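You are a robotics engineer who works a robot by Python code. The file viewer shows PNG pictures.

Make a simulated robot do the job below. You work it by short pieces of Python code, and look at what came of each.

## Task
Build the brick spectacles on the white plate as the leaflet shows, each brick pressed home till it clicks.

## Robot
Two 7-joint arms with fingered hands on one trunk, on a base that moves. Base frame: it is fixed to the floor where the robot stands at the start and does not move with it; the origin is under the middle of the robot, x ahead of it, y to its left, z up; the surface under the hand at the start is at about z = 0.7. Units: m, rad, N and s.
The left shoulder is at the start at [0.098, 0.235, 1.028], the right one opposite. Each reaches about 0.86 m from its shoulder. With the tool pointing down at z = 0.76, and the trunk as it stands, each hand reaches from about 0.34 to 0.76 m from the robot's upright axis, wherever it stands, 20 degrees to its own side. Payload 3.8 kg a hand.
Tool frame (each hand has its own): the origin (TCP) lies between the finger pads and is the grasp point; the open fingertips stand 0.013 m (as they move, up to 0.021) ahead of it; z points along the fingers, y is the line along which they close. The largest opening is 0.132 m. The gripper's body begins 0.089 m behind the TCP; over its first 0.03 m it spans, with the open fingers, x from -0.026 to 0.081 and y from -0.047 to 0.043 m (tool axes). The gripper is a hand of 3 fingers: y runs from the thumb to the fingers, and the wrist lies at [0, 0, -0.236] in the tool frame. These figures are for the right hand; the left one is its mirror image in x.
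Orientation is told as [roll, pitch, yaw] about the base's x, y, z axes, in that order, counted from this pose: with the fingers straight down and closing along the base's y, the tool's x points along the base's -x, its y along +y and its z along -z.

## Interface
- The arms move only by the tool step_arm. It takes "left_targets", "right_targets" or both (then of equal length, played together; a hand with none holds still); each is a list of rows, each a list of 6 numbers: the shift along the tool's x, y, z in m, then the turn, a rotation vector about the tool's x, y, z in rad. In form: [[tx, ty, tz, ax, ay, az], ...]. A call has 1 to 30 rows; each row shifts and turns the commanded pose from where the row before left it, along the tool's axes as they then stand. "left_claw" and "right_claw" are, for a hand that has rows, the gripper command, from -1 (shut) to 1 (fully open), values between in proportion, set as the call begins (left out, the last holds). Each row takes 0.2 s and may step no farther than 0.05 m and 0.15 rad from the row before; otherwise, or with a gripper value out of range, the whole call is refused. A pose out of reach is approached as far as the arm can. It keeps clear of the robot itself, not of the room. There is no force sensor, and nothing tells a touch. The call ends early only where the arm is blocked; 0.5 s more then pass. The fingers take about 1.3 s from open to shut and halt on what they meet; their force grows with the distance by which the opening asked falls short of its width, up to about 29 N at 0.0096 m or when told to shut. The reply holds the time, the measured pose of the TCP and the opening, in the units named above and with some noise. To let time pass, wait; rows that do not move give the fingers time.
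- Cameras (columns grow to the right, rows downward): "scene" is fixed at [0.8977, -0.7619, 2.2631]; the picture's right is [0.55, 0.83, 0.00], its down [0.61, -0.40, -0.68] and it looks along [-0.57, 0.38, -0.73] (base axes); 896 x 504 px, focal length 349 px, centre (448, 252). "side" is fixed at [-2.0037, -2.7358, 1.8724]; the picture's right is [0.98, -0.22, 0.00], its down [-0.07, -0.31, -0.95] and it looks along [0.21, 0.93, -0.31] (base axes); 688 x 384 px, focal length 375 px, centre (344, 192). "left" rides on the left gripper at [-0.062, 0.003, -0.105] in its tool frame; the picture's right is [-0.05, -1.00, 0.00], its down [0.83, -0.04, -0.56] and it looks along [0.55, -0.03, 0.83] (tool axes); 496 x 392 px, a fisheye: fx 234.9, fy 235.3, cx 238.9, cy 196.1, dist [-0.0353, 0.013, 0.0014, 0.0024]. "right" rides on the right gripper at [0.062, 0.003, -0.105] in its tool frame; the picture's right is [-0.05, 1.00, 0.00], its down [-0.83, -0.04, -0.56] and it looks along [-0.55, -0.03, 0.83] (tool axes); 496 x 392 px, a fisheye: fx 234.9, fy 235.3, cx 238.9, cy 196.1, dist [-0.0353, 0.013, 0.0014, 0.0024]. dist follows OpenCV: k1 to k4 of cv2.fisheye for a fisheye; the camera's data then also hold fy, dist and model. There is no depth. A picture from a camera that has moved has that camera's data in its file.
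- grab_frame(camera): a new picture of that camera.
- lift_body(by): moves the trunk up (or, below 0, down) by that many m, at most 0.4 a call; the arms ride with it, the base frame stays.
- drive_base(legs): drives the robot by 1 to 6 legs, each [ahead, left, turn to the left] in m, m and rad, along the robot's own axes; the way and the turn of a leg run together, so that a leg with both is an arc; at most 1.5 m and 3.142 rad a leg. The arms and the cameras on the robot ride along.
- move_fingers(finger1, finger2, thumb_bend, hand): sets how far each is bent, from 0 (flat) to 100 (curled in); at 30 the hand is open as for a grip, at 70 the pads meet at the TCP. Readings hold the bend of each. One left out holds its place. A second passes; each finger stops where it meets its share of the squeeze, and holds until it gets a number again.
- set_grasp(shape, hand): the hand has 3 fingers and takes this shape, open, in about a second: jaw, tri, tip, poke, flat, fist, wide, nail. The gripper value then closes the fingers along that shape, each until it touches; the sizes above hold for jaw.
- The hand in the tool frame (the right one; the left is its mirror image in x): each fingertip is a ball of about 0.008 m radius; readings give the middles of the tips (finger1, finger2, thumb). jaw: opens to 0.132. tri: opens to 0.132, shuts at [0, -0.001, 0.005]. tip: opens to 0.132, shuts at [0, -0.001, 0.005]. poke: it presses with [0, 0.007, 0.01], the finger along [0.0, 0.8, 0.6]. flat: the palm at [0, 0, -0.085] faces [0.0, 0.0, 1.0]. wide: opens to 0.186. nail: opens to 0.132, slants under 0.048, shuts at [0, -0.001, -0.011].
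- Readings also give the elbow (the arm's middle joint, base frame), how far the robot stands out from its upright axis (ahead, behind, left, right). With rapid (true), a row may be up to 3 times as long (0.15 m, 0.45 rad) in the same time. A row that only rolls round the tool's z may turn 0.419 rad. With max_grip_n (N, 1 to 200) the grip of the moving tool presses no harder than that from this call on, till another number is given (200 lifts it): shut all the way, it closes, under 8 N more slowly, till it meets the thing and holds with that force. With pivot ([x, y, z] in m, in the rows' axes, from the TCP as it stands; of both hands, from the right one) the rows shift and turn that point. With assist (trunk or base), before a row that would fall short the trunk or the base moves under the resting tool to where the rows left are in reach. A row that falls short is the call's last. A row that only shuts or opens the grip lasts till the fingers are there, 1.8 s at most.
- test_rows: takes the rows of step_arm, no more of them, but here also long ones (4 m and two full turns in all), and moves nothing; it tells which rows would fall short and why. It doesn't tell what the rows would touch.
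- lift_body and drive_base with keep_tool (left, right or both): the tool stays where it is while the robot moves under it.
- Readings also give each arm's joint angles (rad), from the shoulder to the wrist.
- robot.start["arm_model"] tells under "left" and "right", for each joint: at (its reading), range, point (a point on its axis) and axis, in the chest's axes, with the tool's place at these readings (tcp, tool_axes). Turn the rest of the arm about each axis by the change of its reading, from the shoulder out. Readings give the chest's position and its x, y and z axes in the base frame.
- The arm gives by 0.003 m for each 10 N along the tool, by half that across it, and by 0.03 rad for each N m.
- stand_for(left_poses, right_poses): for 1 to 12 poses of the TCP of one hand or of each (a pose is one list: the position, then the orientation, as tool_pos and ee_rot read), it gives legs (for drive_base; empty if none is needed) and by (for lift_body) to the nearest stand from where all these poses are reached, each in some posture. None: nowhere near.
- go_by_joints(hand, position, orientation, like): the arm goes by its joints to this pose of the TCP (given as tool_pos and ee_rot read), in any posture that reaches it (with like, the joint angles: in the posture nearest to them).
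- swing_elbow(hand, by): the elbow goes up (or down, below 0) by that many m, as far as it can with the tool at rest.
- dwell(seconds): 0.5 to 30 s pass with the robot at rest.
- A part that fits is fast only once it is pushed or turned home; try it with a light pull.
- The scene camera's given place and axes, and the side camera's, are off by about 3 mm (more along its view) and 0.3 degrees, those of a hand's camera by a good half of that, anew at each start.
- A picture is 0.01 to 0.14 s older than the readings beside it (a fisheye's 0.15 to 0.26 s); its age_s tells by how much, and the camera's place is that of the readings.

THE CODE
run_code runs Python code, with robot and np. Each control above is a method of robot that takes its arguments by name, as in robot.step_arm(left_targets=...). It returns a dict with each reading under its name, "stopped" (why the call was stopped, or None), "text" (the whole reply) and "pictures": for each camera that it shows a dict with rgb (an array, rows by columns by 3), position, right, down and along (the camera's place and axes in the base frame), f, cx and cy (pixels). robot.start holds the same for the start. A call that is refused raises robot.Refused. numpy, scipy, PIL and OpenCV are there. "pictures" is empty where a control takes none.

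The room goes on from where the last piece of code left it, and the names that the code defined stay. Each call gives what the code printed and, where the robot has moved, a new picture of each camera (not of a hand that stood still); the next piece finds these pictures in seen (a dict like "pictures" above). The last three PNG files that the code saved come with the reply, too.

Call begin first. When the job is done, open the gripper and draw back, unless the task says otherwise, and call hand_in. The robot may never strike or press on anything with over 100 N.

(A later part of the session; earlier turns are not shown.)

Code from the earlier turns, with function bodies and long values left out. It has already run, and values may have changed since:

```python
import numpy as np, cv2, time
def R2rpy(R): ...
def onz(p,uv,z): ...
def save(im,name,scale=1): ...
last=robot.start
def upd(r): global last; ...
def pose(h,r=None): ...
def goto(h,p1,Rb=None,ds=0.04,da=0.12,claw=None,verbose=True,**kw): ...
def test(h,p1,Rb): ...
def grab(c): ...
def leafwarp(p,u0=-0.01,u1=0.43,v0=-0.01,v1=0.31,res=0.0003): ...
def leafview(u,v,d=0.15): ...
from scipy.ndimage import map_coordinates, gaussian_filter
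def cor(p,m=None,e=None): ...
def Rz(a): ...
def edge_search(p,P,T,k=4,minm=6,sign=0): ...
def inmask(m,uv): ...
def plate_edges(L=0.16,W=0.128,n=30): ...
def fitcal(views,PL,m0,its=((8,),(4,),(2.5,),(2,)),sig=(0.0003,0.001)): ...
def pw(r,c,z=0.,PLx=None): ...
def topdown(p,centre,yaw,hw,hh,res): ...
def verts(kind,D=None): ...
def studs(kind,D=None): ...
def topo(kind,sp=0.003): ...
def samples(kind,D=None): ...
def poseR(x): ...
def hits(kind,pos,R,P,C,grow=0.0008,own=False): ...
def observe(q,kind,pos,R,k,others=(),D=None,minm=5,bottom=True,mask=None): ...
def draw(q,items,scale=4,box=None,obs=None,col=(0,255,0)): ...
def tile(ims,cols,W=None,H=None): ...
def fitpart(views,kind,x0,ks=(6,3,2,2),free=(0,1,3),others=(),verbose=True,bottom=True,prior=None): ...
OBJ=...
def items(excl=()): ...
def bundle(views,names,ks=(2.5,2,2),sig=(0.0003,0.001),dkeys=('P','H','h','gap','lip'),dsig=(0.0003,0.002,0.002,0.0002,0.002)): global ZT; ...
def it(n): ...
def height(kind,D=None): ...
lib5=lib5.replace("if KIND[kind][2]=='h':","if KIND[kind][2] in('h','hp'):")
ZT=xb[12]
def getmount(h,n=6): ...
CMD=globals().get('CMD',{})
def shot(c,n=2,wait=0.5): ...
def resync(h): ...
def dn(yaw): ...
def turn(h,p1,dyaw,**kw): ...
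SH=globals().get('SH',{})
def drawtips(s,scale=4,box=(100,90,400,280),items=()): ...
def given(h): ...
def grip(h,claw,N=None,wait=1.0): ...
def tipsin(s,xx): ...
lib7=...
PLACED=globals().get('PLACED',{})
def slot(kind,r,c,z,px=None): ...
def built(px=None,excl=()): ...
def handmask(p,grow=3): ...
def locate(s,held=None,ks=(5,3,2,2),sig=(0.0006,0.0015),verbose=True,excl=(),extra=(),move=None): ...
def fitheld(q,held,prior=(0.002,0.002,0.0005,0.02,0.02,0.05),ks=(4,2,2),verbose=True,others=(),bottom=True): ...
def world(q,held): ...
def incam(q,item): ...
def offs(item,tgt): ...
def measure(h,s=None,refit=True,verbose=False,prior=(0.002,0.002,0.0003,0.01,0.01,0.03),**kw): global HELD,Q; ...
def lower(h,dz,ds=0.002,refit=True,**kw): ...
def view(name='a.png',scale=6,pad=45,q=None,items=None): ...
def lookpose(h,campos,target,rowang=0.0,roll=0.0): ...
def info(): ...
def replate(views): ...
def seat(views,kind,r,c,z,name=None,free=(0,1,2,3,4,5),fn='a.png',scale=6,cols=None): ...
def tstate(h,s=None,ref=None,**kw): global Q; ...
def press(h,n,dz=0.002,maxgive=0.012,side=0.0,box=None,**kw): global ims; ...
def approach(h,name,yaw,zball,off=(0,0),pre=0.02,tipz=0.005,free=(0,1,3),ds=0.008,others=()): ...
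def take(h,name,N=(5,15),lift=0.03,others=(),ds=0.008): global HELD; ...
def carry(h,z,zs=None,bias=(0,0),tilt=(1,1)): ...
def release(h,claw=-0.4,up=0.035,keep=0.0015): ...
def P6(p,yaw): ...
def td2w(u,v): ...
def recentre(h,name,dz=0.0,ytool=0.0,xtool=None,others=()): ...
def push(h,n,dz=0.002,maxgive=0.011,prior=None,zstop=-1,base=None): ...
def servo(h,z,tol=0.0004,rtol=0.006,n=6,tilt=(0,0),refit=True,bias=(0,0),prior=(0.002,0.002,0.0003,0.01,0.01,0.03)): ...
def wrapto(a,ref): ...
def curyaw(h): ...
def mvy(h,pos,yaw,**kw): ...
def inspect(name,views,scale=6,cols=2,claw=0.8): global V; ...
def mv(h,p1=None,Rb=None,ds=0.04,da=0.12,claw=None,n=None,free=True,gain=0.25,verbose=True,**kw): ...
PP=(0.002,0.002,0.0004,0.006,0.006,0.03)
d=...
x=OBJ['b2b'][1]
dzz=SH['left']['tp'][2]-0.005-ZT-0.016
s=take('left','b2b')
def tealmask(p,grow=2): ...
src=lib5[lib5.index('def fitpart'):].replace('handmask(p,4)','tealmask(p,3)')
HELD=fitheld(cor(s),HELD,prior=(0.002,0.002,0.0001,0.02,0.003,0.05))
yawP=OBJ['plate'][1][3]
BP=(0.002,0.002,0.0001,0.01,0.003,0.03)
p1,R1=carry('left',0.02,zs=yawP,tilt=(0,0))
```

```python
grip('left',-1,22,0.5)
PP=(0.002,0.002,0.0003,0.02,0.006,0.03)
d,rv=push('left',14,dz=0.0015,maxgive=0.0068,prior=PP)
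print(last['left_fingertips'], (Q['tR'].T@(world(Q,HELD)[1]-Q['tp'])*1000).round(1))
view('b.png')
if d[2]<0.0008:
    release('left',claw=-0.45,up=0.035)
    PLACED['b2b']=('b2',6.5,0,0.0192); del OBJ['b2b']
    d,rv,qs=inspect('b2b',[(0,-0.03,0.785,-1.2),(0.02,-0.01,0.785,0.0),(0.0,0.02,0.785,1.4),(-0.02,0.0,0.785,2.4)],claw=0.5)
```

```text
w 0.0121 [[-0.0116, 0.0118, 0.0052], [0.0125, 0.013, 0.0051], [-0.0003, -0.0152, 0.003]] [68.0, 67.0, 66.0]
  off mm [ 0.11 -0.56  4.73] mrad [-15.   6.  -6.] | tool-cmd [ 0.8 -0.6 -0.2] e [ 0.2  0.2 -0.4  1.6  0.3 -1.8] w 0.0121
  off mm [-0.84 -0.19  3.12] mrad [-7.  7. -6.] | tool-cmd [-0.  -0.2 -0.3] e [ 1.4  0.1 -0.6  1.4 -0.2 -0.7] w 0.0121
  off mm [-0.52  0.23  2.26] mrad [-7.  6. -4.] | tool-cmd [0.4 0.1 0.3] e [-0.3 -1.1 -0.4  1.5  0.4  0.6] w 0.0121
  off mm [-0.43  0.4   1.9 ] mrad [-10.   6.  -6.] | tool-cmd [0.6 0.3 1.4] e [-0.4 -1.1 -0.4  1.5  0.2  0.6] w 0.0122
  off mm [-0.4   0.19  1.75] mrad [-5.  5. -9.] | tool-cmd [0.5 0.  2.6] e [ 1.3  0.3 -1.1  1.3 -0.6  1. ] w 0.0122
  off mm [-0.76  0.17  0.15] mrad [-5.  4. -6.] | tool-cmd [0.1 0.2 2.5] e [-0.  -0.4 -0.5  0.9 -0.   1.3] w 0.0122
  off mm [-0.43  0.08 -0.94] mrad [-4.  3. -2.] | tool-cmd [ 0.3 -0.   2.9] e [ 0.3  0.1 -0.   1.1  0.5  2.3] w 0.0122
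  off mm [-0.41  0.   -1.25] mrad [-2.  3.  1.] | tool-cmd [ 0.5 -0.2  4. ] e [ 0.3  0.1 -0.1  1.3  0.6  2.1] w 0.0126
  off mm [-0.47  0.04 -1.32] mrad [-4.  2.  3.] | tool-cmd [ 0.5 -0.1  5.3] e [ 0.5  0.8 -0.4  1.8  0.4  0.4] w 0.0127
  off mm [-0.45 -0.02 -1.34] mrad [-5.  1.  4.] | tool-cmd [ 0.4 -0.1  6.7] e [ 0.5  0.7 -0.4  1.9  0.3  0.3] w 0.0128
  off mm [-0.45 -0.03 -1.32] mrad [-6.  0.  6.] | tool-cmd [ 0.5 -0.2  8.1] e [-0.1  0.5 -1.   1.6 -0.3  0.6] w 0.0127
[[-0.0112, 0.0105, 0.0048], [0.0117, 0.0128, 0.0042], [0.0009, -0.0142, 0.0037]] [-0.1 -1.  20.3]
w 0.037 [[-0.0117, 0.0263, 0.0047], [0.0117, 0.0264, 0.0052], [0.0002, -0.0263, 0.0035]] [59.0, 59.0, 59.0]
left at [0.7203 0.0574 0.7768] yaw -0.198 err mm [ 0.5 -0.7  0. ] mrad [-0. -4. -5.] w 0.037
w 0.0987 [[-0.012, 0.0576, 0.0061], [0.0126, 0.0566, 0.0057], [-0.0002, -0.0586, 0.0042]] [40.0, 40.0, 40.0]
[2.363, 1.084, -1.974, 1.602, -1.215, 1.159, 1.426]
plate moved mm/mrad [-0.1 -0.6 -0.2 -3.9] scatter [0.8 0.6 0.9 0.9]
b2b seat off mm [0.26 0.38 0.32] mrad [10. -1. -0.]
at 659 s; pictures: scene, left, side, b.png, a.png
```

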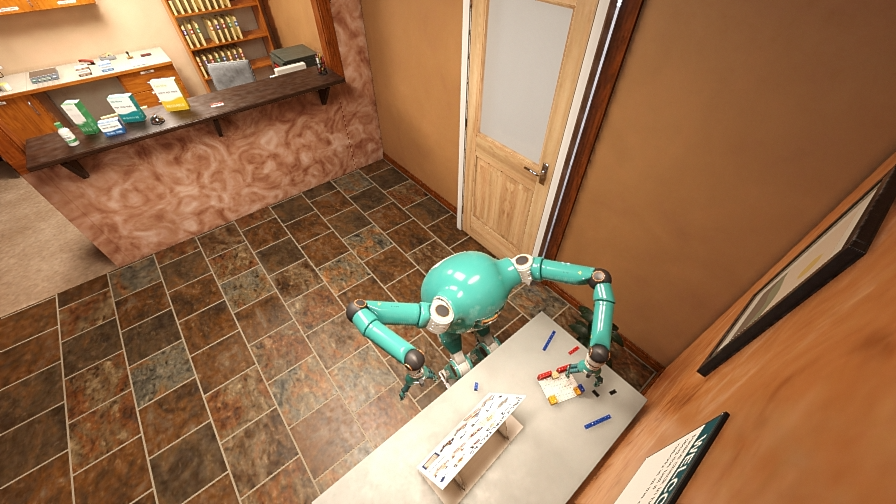

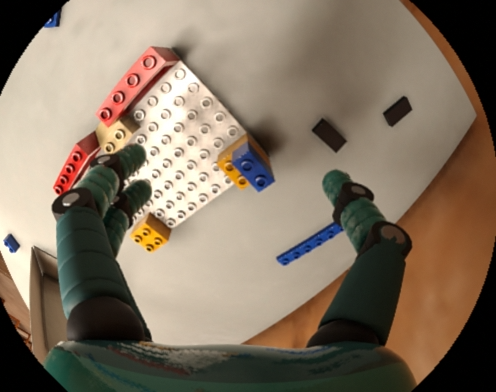

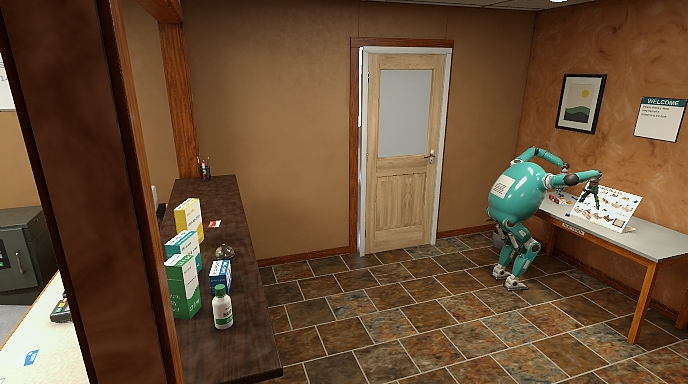

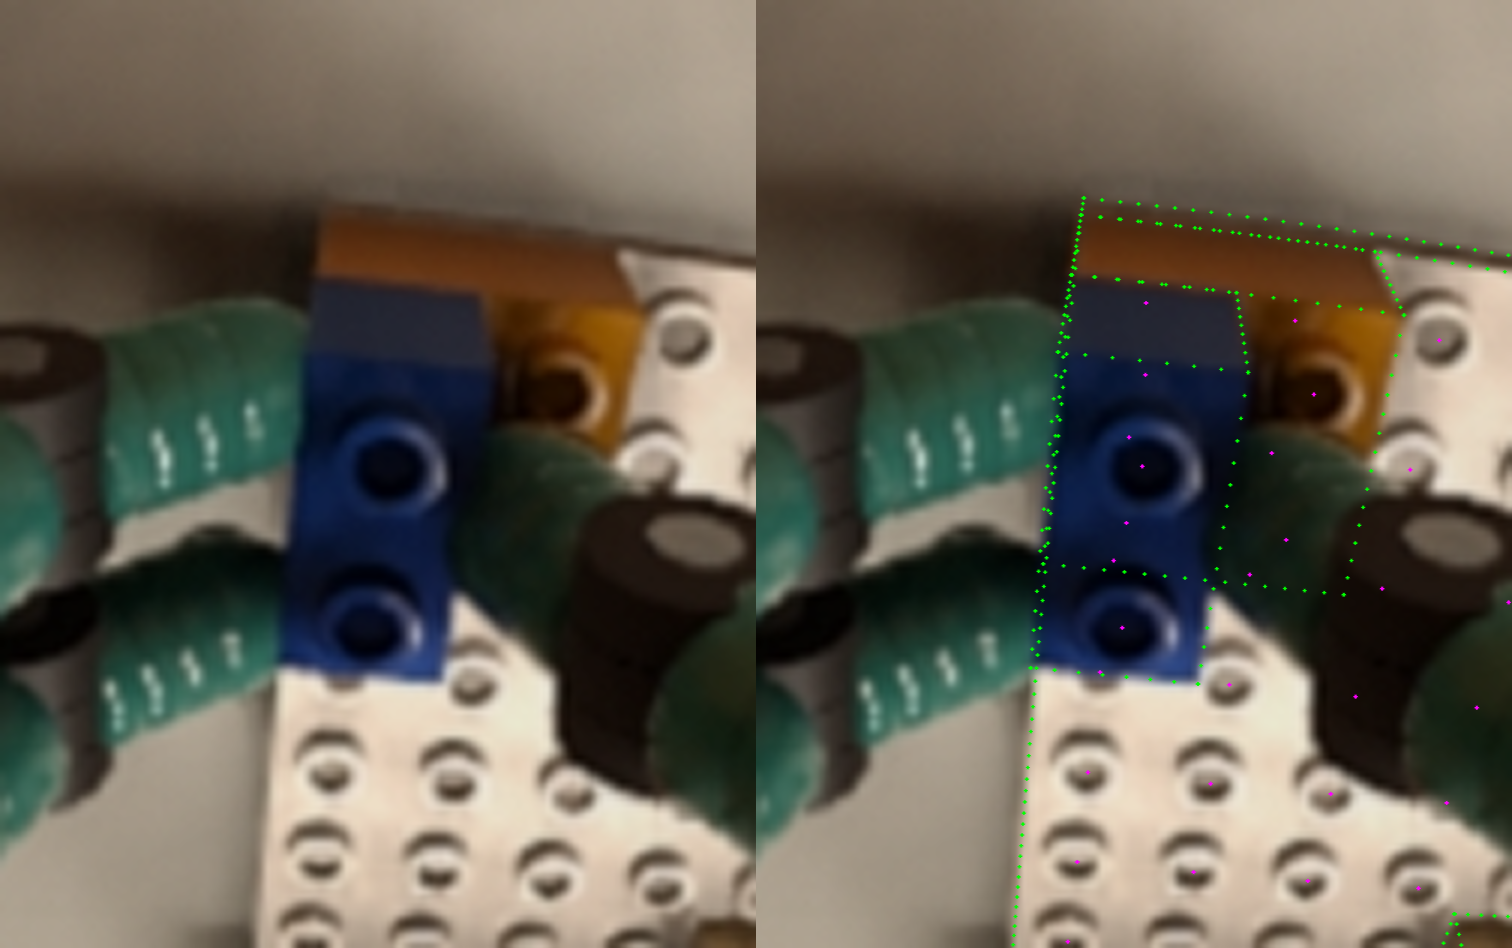

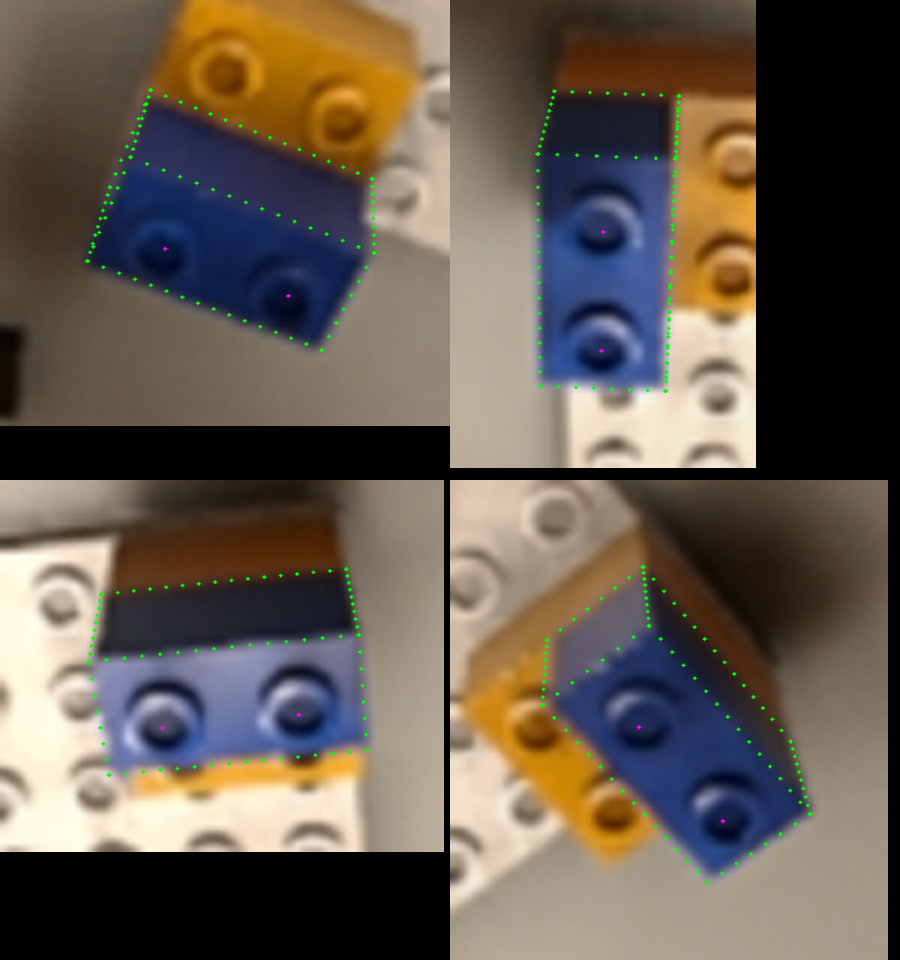

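```python
grip('left',-0.45,None,0.5)
mv('left',[0.66,0.03,0.81])
mvy('left',[0.52,-0.08,0.80],-0.62)
s1=mv('left',[0.445,-0.21,0.78]); print(last['left_joint angles'],last['left_elbow'])
s2=mv('left',[0.44,-0.29,0.765]); print(last['left_joint angles'],last['left_elbow'])
q=cor(s2); im=q['rgb'].astype(int); m=(im[:,:,2]>im[:,:,0]+35)&(im[:,:,2]>im[:,:,1]+20); ys,xs=np.nonzero(m)
P=onz(q,np.c_[xs,ys],ZT+0.017); P=P[np.linalg.norm(P[:,:2]-[0.447,-0.312],axis=1)<0.05]; c=P.mean(0); u,sv,vt=np.linalg.svd(P[:,:2]-c[:2],full_matrices=False); a=np.arctan(vt[0,1]/vt[0,0]); print(c,a,len(P))
x=fitpart([s1,s2],'b2',np.r_[c[:2],ZT,a],ks=(8,5,3,2)); OBJ['b2a']=['b2',x]
save(np.hstack([draw(cor(s2),[it('b2a')],8)]),'a.png')
```

```text
w 0.0368 [[-0.0121, 0.0259, 0.0054], [0.012, 0.0259, 0.0055], [0.0, -0.0272, 0.0034]] [59.0, 59.0, 59.0]
left at [0.6599 0.0325 0.8118] yaw 2.137 err mm [-0.1  2.5  1.8] mrad [ 2. -3. -1.] w 0.0368
left at [ 0.5207 -0.0803  0.7998] yaw -0.616 err mm [ 0.7 -0.3 -0.2] mrad [-2. -1.  4.] w 0.0368
left at [ 0.4451 -0.2107  0.7807] yaw -0.614 err mm [ 0.1 -0.7  0.7] mrad [-1.  0.  5.] w 0.0363
[2.428, 0.463, -1.651, 2.019, -1.395, 1.173, -0.183] [0.5337, 0.0519, 1.1256]
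left at [ 0.4397 -0.2908  0.7629] yaw -0.615 err mm [-0.3 -0.8 -2.1] mrad [-2. -1.  4.] w 0.0363
[2.416, 0.216, -1.634, 1.735, -1.368, 1.192, -0.222] [0.5184, -0.0195, 1.0993]
[ 0.45086381 -0.31484303  0.71598784] -0.8770104574806586 854
b2 [ 0.4518 -0.3154  0.699  -0.7668] n [41, 12] med px 0.12
at 673 s; pictures: scene, left, side, a.png
```

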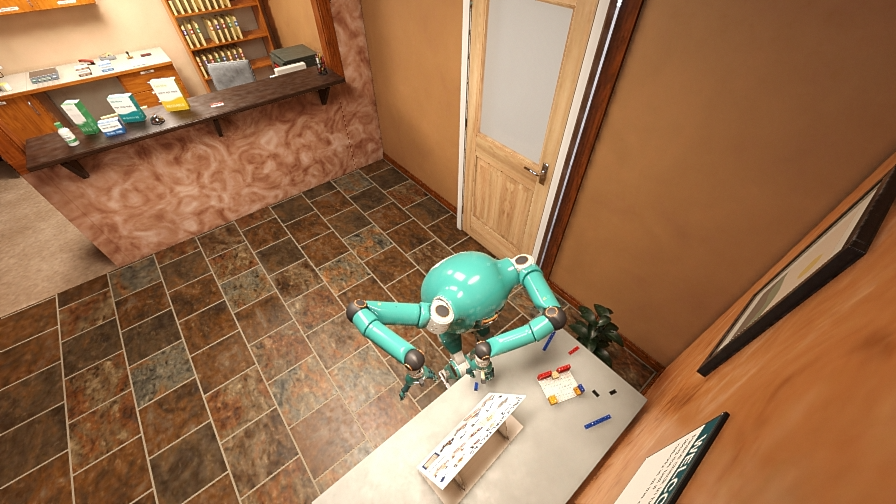

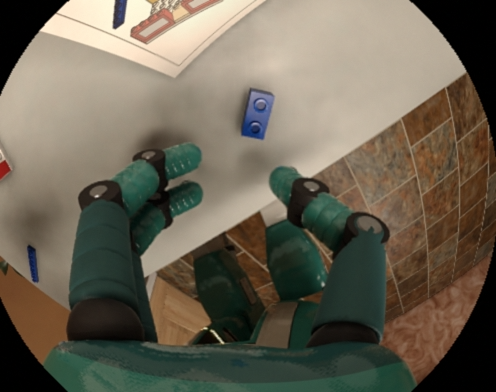

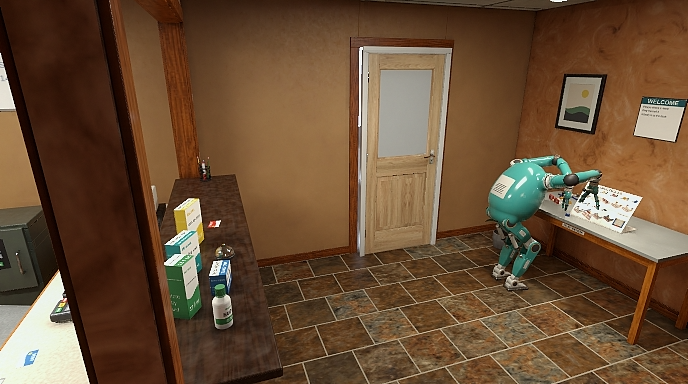

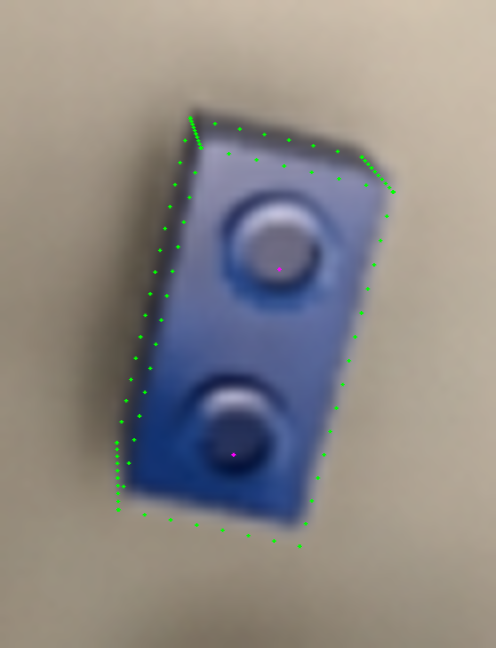

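```python
grip('left',-0.52,None,0.5)
s=approach('left','b2a',x[3],0.0158)
dzz=SH['left']['tp'][2]-0.005-ZT-0.0163
recentre('left','b2a',xtool=0.0,dz=-dzz if abs(dzz)>0.001 else 0)
s=take('left','b2a')
print(last['left_joint angles'])
```

```text
w 0.0312 [[-0.0123, 0.0248, 0.0046], [0.0122, 0.0234, 0.0059], [0.0001, -0.0249, 0.004]] [60.0, 60.0, 61.0]
left at [ 0.4531 -0.3134  0.7519] yaw -0.764 err mm [0.8 1.5 0.1] mrad [ 1. -0.  2.] w 0.0312
left at [ 0.4528 -0.3158  0.7398] yaw -0.764 err mm [ 0.4 -1.  -0. ] mrad [1. 1. 3.] w 0.0312
b2 [ 0.4515 -0.315   0.699  -0.7676] n [15, 46] med px 0.18
left at [ 0.4517 -0.3142  0.7198] yaw -0.764 err mm [-0.4  0.2  0. ] mrad [1. 0. 4.] w 0.0312
b2 [ 0.4514 -0.3145  0.699  -0.7642] n [46] med px 0.15
tips [[12.3, 25.2, 16.2], [-12.2, 23.8, 15.0], [-0.0, -24.5, 16.8]]
part in tool [ 0.  -0.4 20.8]
w 0.0104 [[-0.013, 0.0142, 0.0051], [0.0121, 0.0124, 0.0063], [0.0009, -0.0149, 0.0046]] [66.0, 67.0, 67.0]
b2 [ 0.4512 -0.3145  0.699  -0.6991] n [27] med px 0.13
tips [[14.1, 13.8, 15.8], [-11.1, 13.7, 14.7], [-1.7, -14.3, 16.3]]
w 0.01 [[-0.013, 0.0142, 0.0051], [0.0121, 0.0124, 0.0063], [0.0002, -0.0141, 0.0044]] [66.0, 67.0, 67.0]
b2 [ 0.4514 -0.3142  0.699  -0.7128] n [27] med px 0.28
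tips [[14.0, 13.8, 15.8], [-11.2, 13.2, 14.7], [-0.6, -13.8, 16.5]]
left at [ 0.4522 -0.3137  0.7501] yaw -0.764 err mm [0.2 0.7 0.3] mrad [ 1. -0.  4.] w 0.01
 held change [ -0.2  -0.   -0.  -27.6 -12.8   6.8] n 28 cost/n 0.034
in tool [ 0.1 -0.5 20.9] tilt [ 8. 29.]
[2.374, 0.141, -1.641, 1.595, -1.375, 1.206, -0.436]
at 684 s; pictures: scene, left, side, a.png
```

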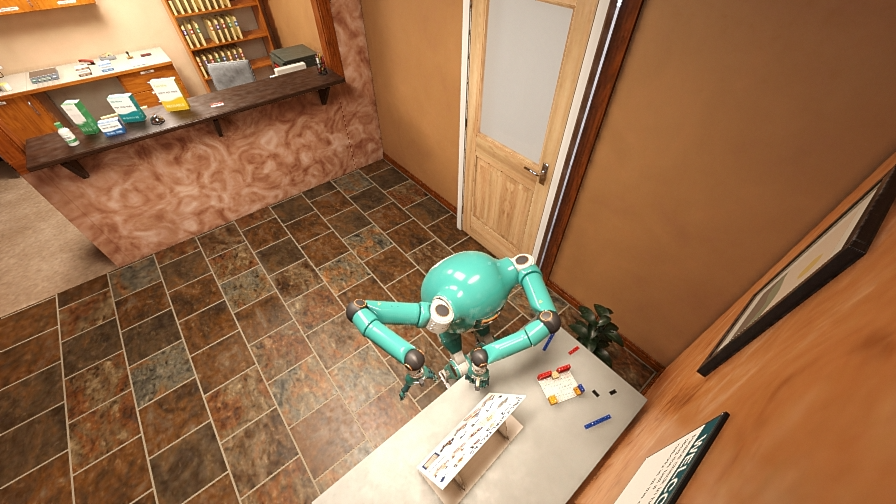

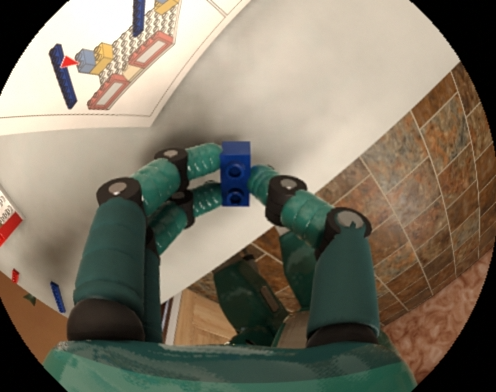

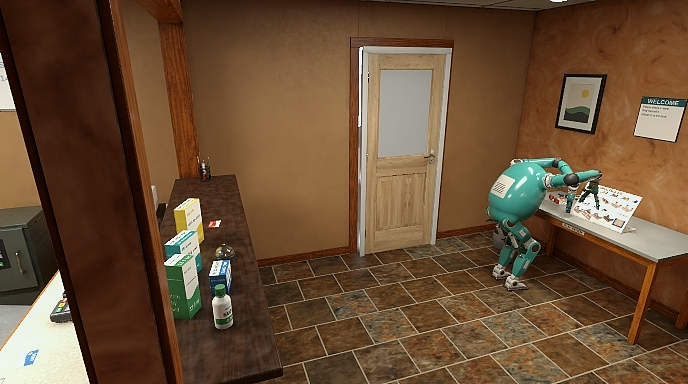

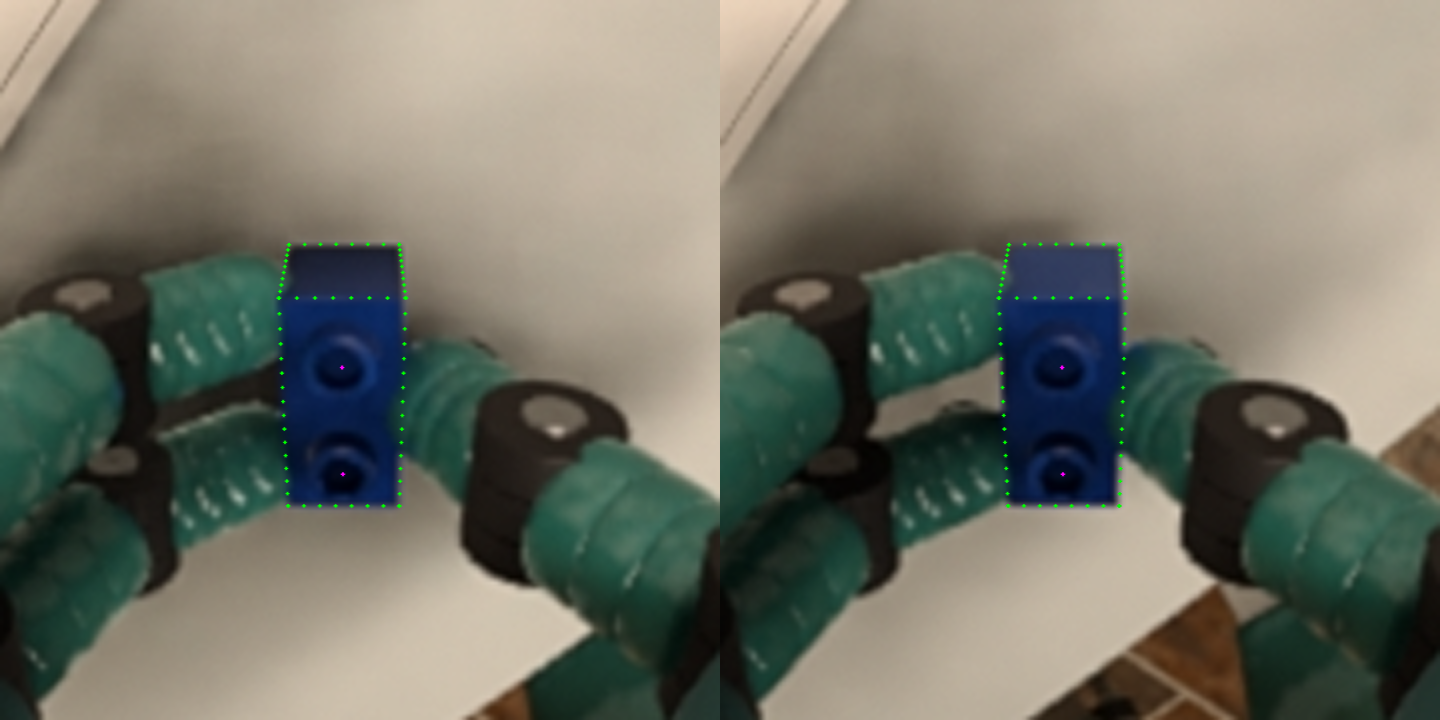

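```python
yawP=OBJ['plate'][1][3]
TG=slot('b2',6.5,9,0.0192)
p1,R1=carry('left',0.02,zs=yawP,tilt=(0,0)); print(p1,R2rpy(R1))
mv('left',[0.44,-0.28,0.785]); mv('left',[0.46,-0.14,0.805])
mv('left',np.r_[p1[:2],0.80],R1); mv('left',p1,R1,ds=0.02)
servo('left',0.012,n=1,prior=BP,tol=0.0006)
servo('left',0.006,n=5,prior=BP,tol=0.0005,rtol=0.012)
view()
```

```text
[ 0.68340462 -0.08211345  0.76572028] [ 0.          0.         -0.32313828]
left at [ 0.4398 -0.2797  0.7858] yaw -0.764 err mm [-0.2  0.3  0.8] mrad [-0. -0.  3.] w 0.01
left at [ 0.4607 -0.1411  0.8048] yaw -0.764 err mm [ 0.7 -1.1 -0.2] mrad [-1. -0.  3.] w 0.01
left at [ 0.682  -0.0825  0.8004] yaw -0.327 err mm [-1.4 -0.4  0.4] mrad [ 2.  2. -4.] w 0.0108
left at [ 0.6828 -0.0823  0.7659] yaw -0.327 err mm [-0.6 -0.2  0.2] mrad [ 1.  4. -4.] w 0.0108
  off mm [-0.4  -0.58 20.05] mrad [-27.  -9.  -9.] | tool-cmd [-0.2  0.  -0. ] e [ 0.1  0.  -0.7 -1.1  0.3 -1.3] w 0.0108
  off mm [ 0.38 -0.65 12.12] mrad [-26.  -7.  -1.] | tool-cmd [ 0.  -0.6  0.1] e [-0.4  0.7  0.  -0.4  0.8 -0.9] w 0.0108
  off mm [ 0.29 -0.61 12.18] mrad [-25.  -7.  -1.] | tool-cmd [-0.  -0.6  0.2] e [-0.5  0.7  0.  -0.5  0.8 -1.2] w 0.0108
  off mm [-0.67 -0.16  6.53] mrad [-23.  -7.  -3.] | tool-cmd [-0.7 -0.5  0.7] e [-0.3 -0.2  0.4 -0.4  0.7 -2. ] w 0.0108
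  off mm [-0.37  0.82  5.57] mrad [-20.  -7.  -1.] | tool-cmd [-0.4  0.3 -0. ] e [-0.7 -0.1 -0.5 -1.2  0.5 -2.3] w 0.0108
  off mm [0.02 0.27 5.56] mrad [-20.  -8.  -3.] | tool-cmd [-0.3  0.1 -0.2] e [ 0.1 -0.7  0.2 -0.6  0.2 -3. ] w 0.0108
at 696 s; pictures: scene, left, side, a.png
```

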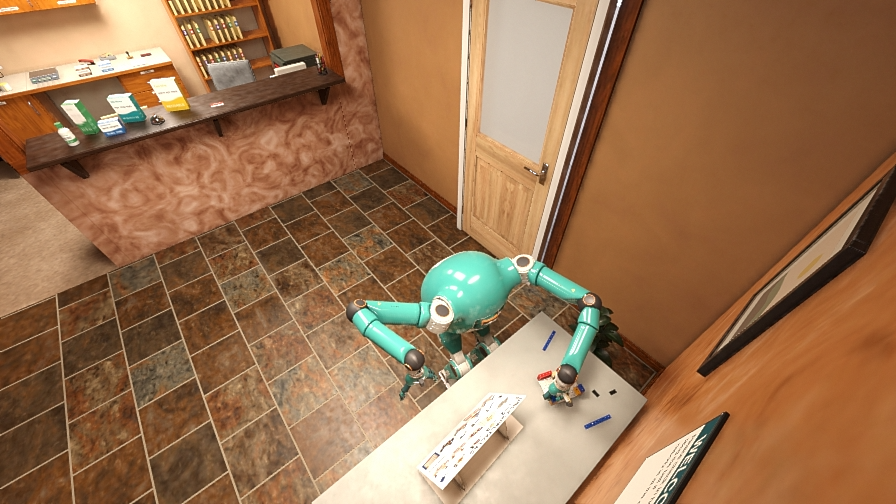

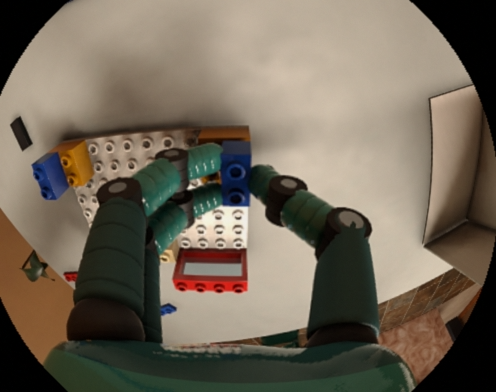

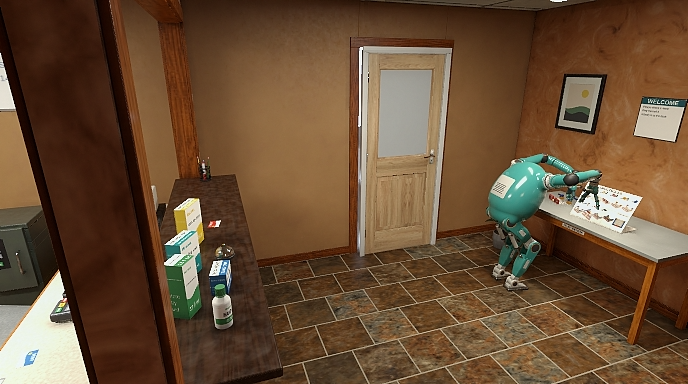

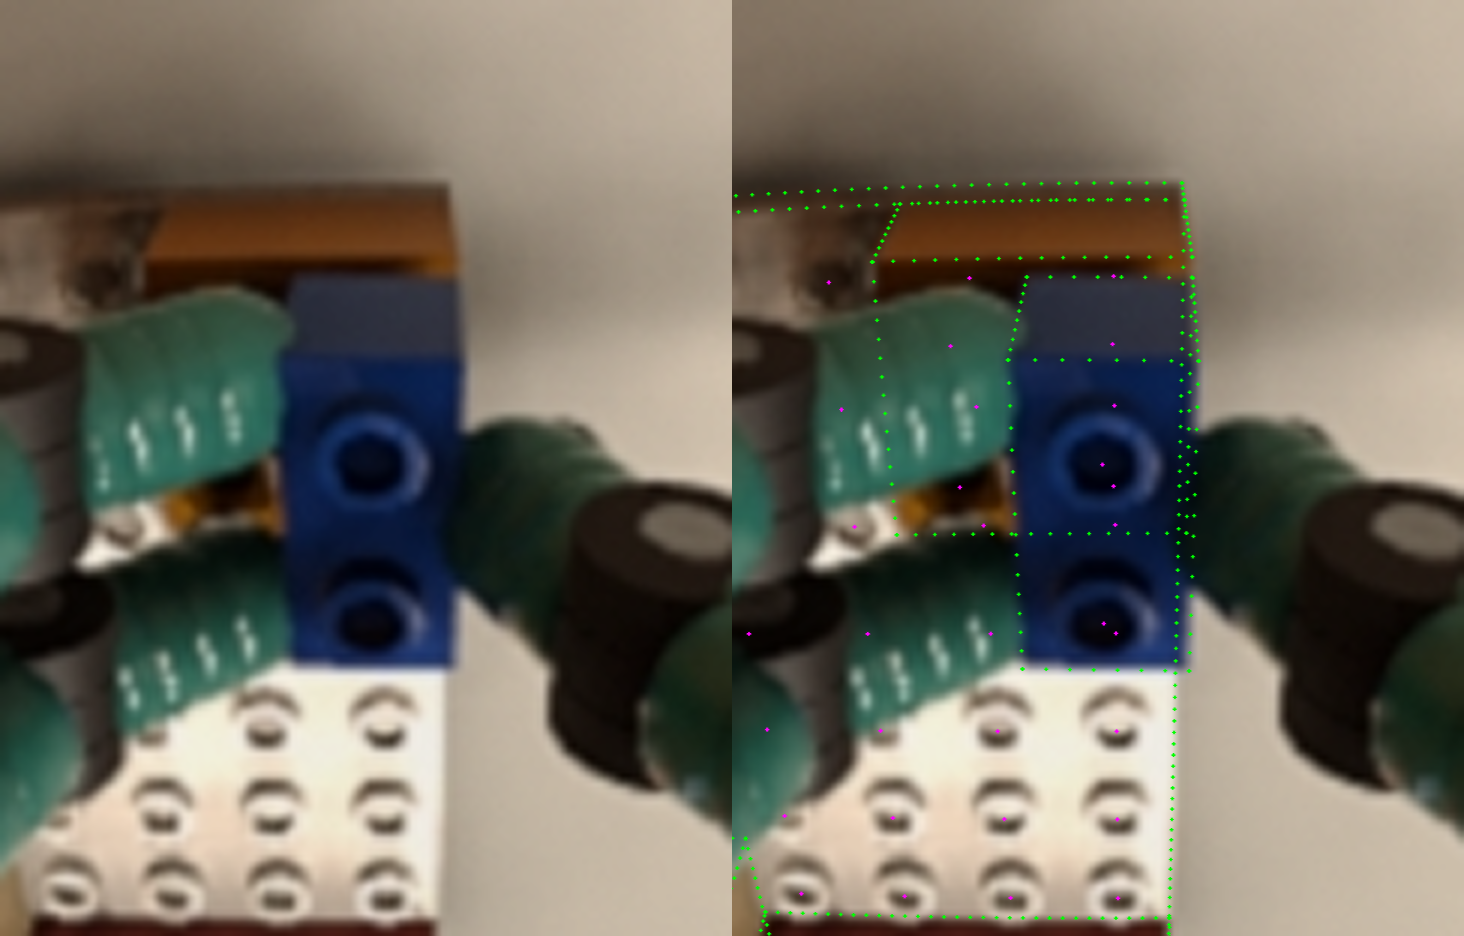

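```python
grip('left',-1,22,0.5)
d,rv=push('left',14,dz=0.0015,maxgive=0.0068,prior=PP)
print(last['left_fingertips'], (Q['tR'].T@(world(Q,HELD)[1]-Q['tp'])*1000).round(1))
view('b.png')
if d[2]<0.0008:
    release('left',claw=-0.45,up=0.035)
    PLACED['b2a']=('b2',6.5,9,0.0192); del OBJ['b2a']
    d,rv,qs=inspect('b2a',[(0,0.0,0.785,-1.3),(0.02,0.01,0.785,0.0),(0.0,0.03,0.785,1.4),(-0.02,0.01,0.785,2.4)],claw=0.5)
```

```text
w 0.0108 [[-0.0124, 0.013, 0.005], [0.0121, 0.0115, 0.0053], [0.0002, -0.0141, 0.0044]] [67.0, 68.0, 67.0]
  off mm [0.02 0.23 4.55] mrad [-14.  -7.  -1.] | tool-cmd [-0.3  0.1  0.2] e [ 0.9  0.8 -0.7 -1.1  0.5 -3.2] w 0.0108
  off mm [0.01 0.28 3.  ] mrad [-14.  -3.  -0.] | tool-cmd [-0.3  0.1  0.1] e [ 0.1 -0.9 -0.2 -0.7  0.3 -1.8] w 0.0108
  off mm [-0.65 -0.02  2.26] mrad [-10.  -2.  -3.] | tool-cmd [-1.  -0.1  0.9] e [-1.2 -0.1  0.2 -1.2  1.5 -6.4] w 0.0108
  off mm [-0.12  0.11  1.57] mrad [-7. -2. -0.] | tool-cmd [-0.6 -0.2  1.7] e [-0.7 -0.4  0.4 -0.7  1.2 -6.8] w 0.0109
  off mm [-0.35  0.08  1.25] mrad [-10.  -2.  -1.] | tool-cmd [-0.7 -0.2  2.7] e [-0.9 -0.4  0.3 -0.6  0.9 -6.9] w 0.0109
  off mm [-0.31  0.22  0.23] mrad [-15.  -0.  -4.] | tool-cmd [-0.4  0.   3.1] e [-1.7  0.2  0.3 -0.2  0.9 -6. ] w 0.0109
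  off mm [-0.58 -0.03 -1.42] mrad [-14.   0.  -3.] | tool-cmd [-0.9 -0.2  3. ] e [ 0.2 -0.3  0.3 -0.1  0.5 -5.4] w 0.0109
  off mm [-0.41 -0.01 -1.16] mrad [-9. -4.  0.] | tool-cmd [-0.8 -0.3  4.7] e [-2.3 -1.   0.2 -0.8  1.4 -7.2] w 0.0108
  off mm [-0.4  -0.   -1.36] mrad [-2. -4.  2.] | tool-cmd [-0.8 -0.3  5.9] e [-2.4 -1.   0.1 -0.7  1.  -7. ] w 0.0108
  off mm [-0.48  0.01 -1.48] mrad [-1. -6. -0.] | tool-cmd [-0.7 -0.3  7.1] e [-2.4 -0.9  0.2 -0.5  1.  -7. ] w 0.011
[[-0.0124, 0.013, 0.005], [0.0121, 0.0115, 0.0053], [0.0002, -0.0141, 0.0044]] [ 0.4 -0.6 20.3]
w 0.0365 [[-0.0118, 0.0256, 0.0061], [0.0125, 0.027, 0.006], [-0.0001, -0.0277, 0.0046]] [59.0, 59.0, 59.0]
left at [ 0.683  -0.0815  0.7767] yaw -0.319 err mm [-0.9  0.2  0.1] mrad [ 1.  1. -2.] w 0.0365
w 0.0964 [[-0.0121, 0.0578, 0.0044], [0.0116, 0.0569, 0.0049], [-0.0006, -0.0591, 0.0046]] [40.0, 40.0, 41.0]
[2.452, 0.803, -1.981, 1.616, -1.148, 1.101, 1.686]
plate moved mm/mrad [ 0.2  0.  -0.4  8.8] scatter [0.4 0.8 0.5 1.5]
b2a seat off mm [ 0.2  -0.14 -0.3 ] mrad [-5. -7.  1.]
at 725 s; pictures: scene, left, side, b.png, a.png
```

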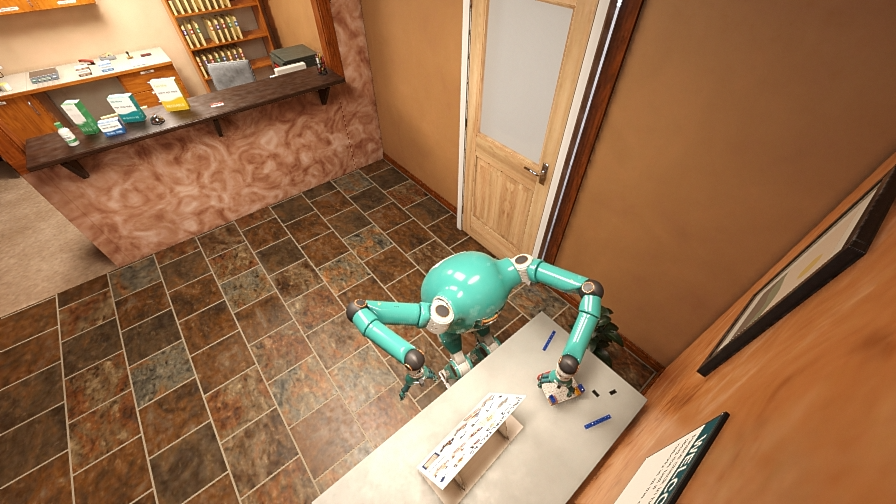

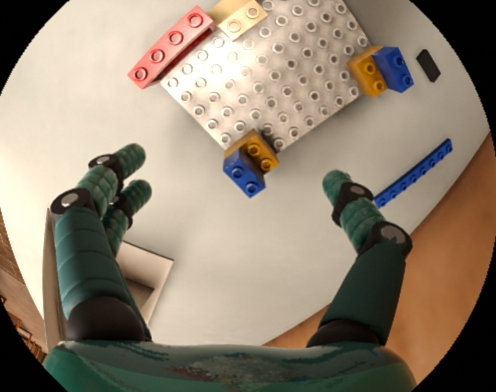

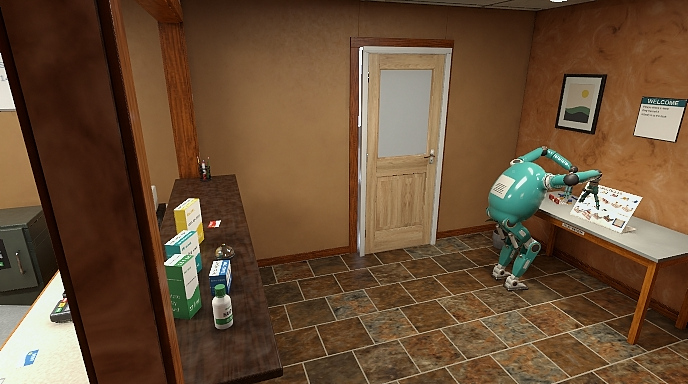

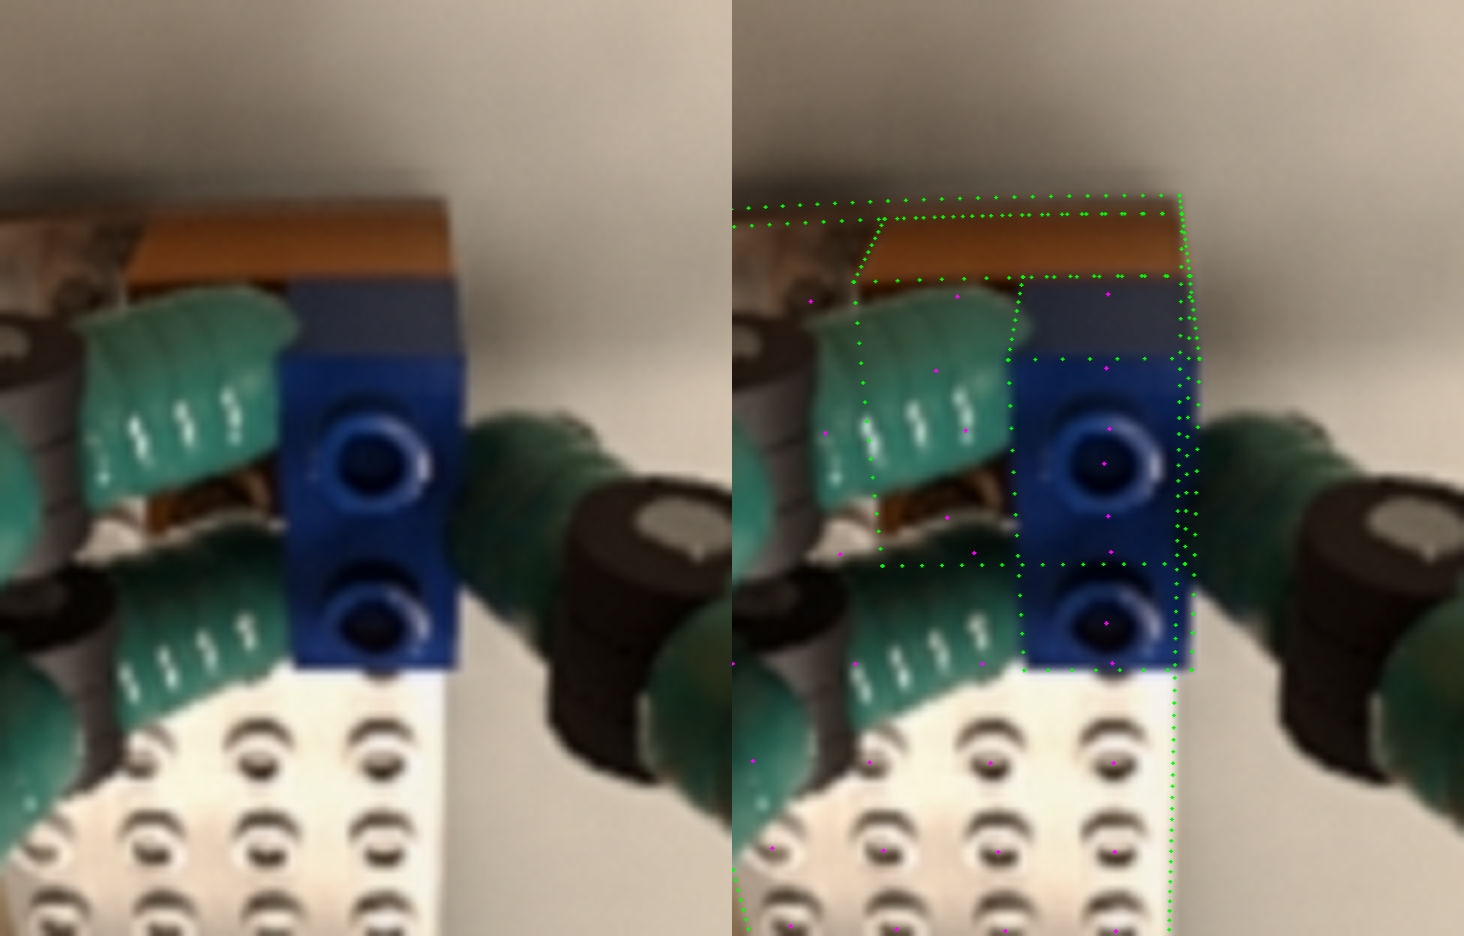

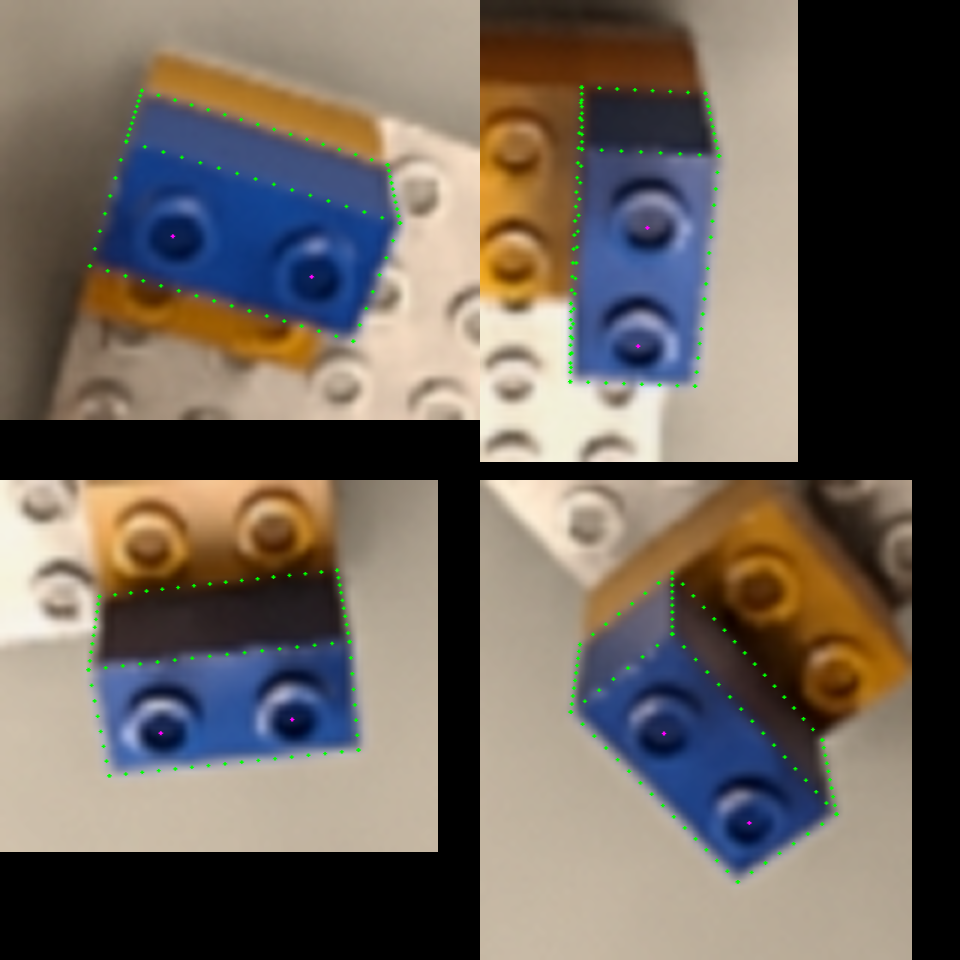

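```python
x=OBJ['b8a'][1]
mv('left',[0.62,0.02,0.81])
mvy('left',[x[0],x[1],0.78],x[3]); print(last['left_joint angles'])
upd(robot.set_grasp(shape='nail',hand='left')); grip('left',-0.58,5,0.7)
s1=mv('left',[x[0],x[1],0.735]); s2=mv('left',[x[0],x[1],0.715],ds=0.01); print(last['left_joint angles'])
x=fitpart([s1,s2],'b8',x); OBJ['b8a'][1]=x
s=mv('left',np.r_[x[:2],ZT+0.004]+dn(x[3])[:,1]*0.0003,dn(x[3]),ds=0.006)
x=fitpart([s],'b8',x); print(tipsin(s,x))
save(drawtips(s,items=[('b8',x[:3],poseR(x))],scale=4,box=(100,20,400,300)),'a.png')
```

```text
left at [0.6213 0.0193 0.8086] yaw 2.133 err mm [ 1.3 -0.7 -1.4] mrad [ 1. -1. -1.] w 0.0964
left at [0.4703 0.126  0.781 ] yaw -1.211 err mm [2.9 1.3 1. ] mrad [ 2. -0. -3.] w 0.0964
[2.855, 1.552, -2.548, 2.513, -1.557, 1.005, -1.504]
w 0.0272 [[-0.0124, 0.0217, -0.0103], [0.0123, 0.023, -0.0113], [-0.0005, -0.0236, -0.0115]] [67.0, 67.0, 51.0]
left at [0.4674 0.1243 0.7366] yaw -1.212 err mm [-0.  -0.3  1.6] mrad [ 1. -1. -2.] w 0.0272
left at [0.4683 0.1248 0.7151] yaw -1.21 err mm [0.9 0.2 0.1] mrad [ 1.  1. -0.] w 0.0272
[2.485, 1.475, -2.402, 2.485, -1.822, 0.916, -1.342]
b8 [ 0.4676  0.1244  0.699  -1.2055] n [55, 50] med px 0.2
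left at [0.4677 0.1245 0.7039] yaw -1.212 err mm [-0.3  0.   0.9] mrad [ 1.  0. -7.] w 0.0272
b8 [ 0.4669  0.125   0.699  -1.209 ] n [54] med px 0.13
[[ 13.2  22.2  15.2]
 [-11.5  23.6  16.2]
 [  1.1 -23.1  16.4]]
at 742 s; pictures: scene, left, side, a.png
```

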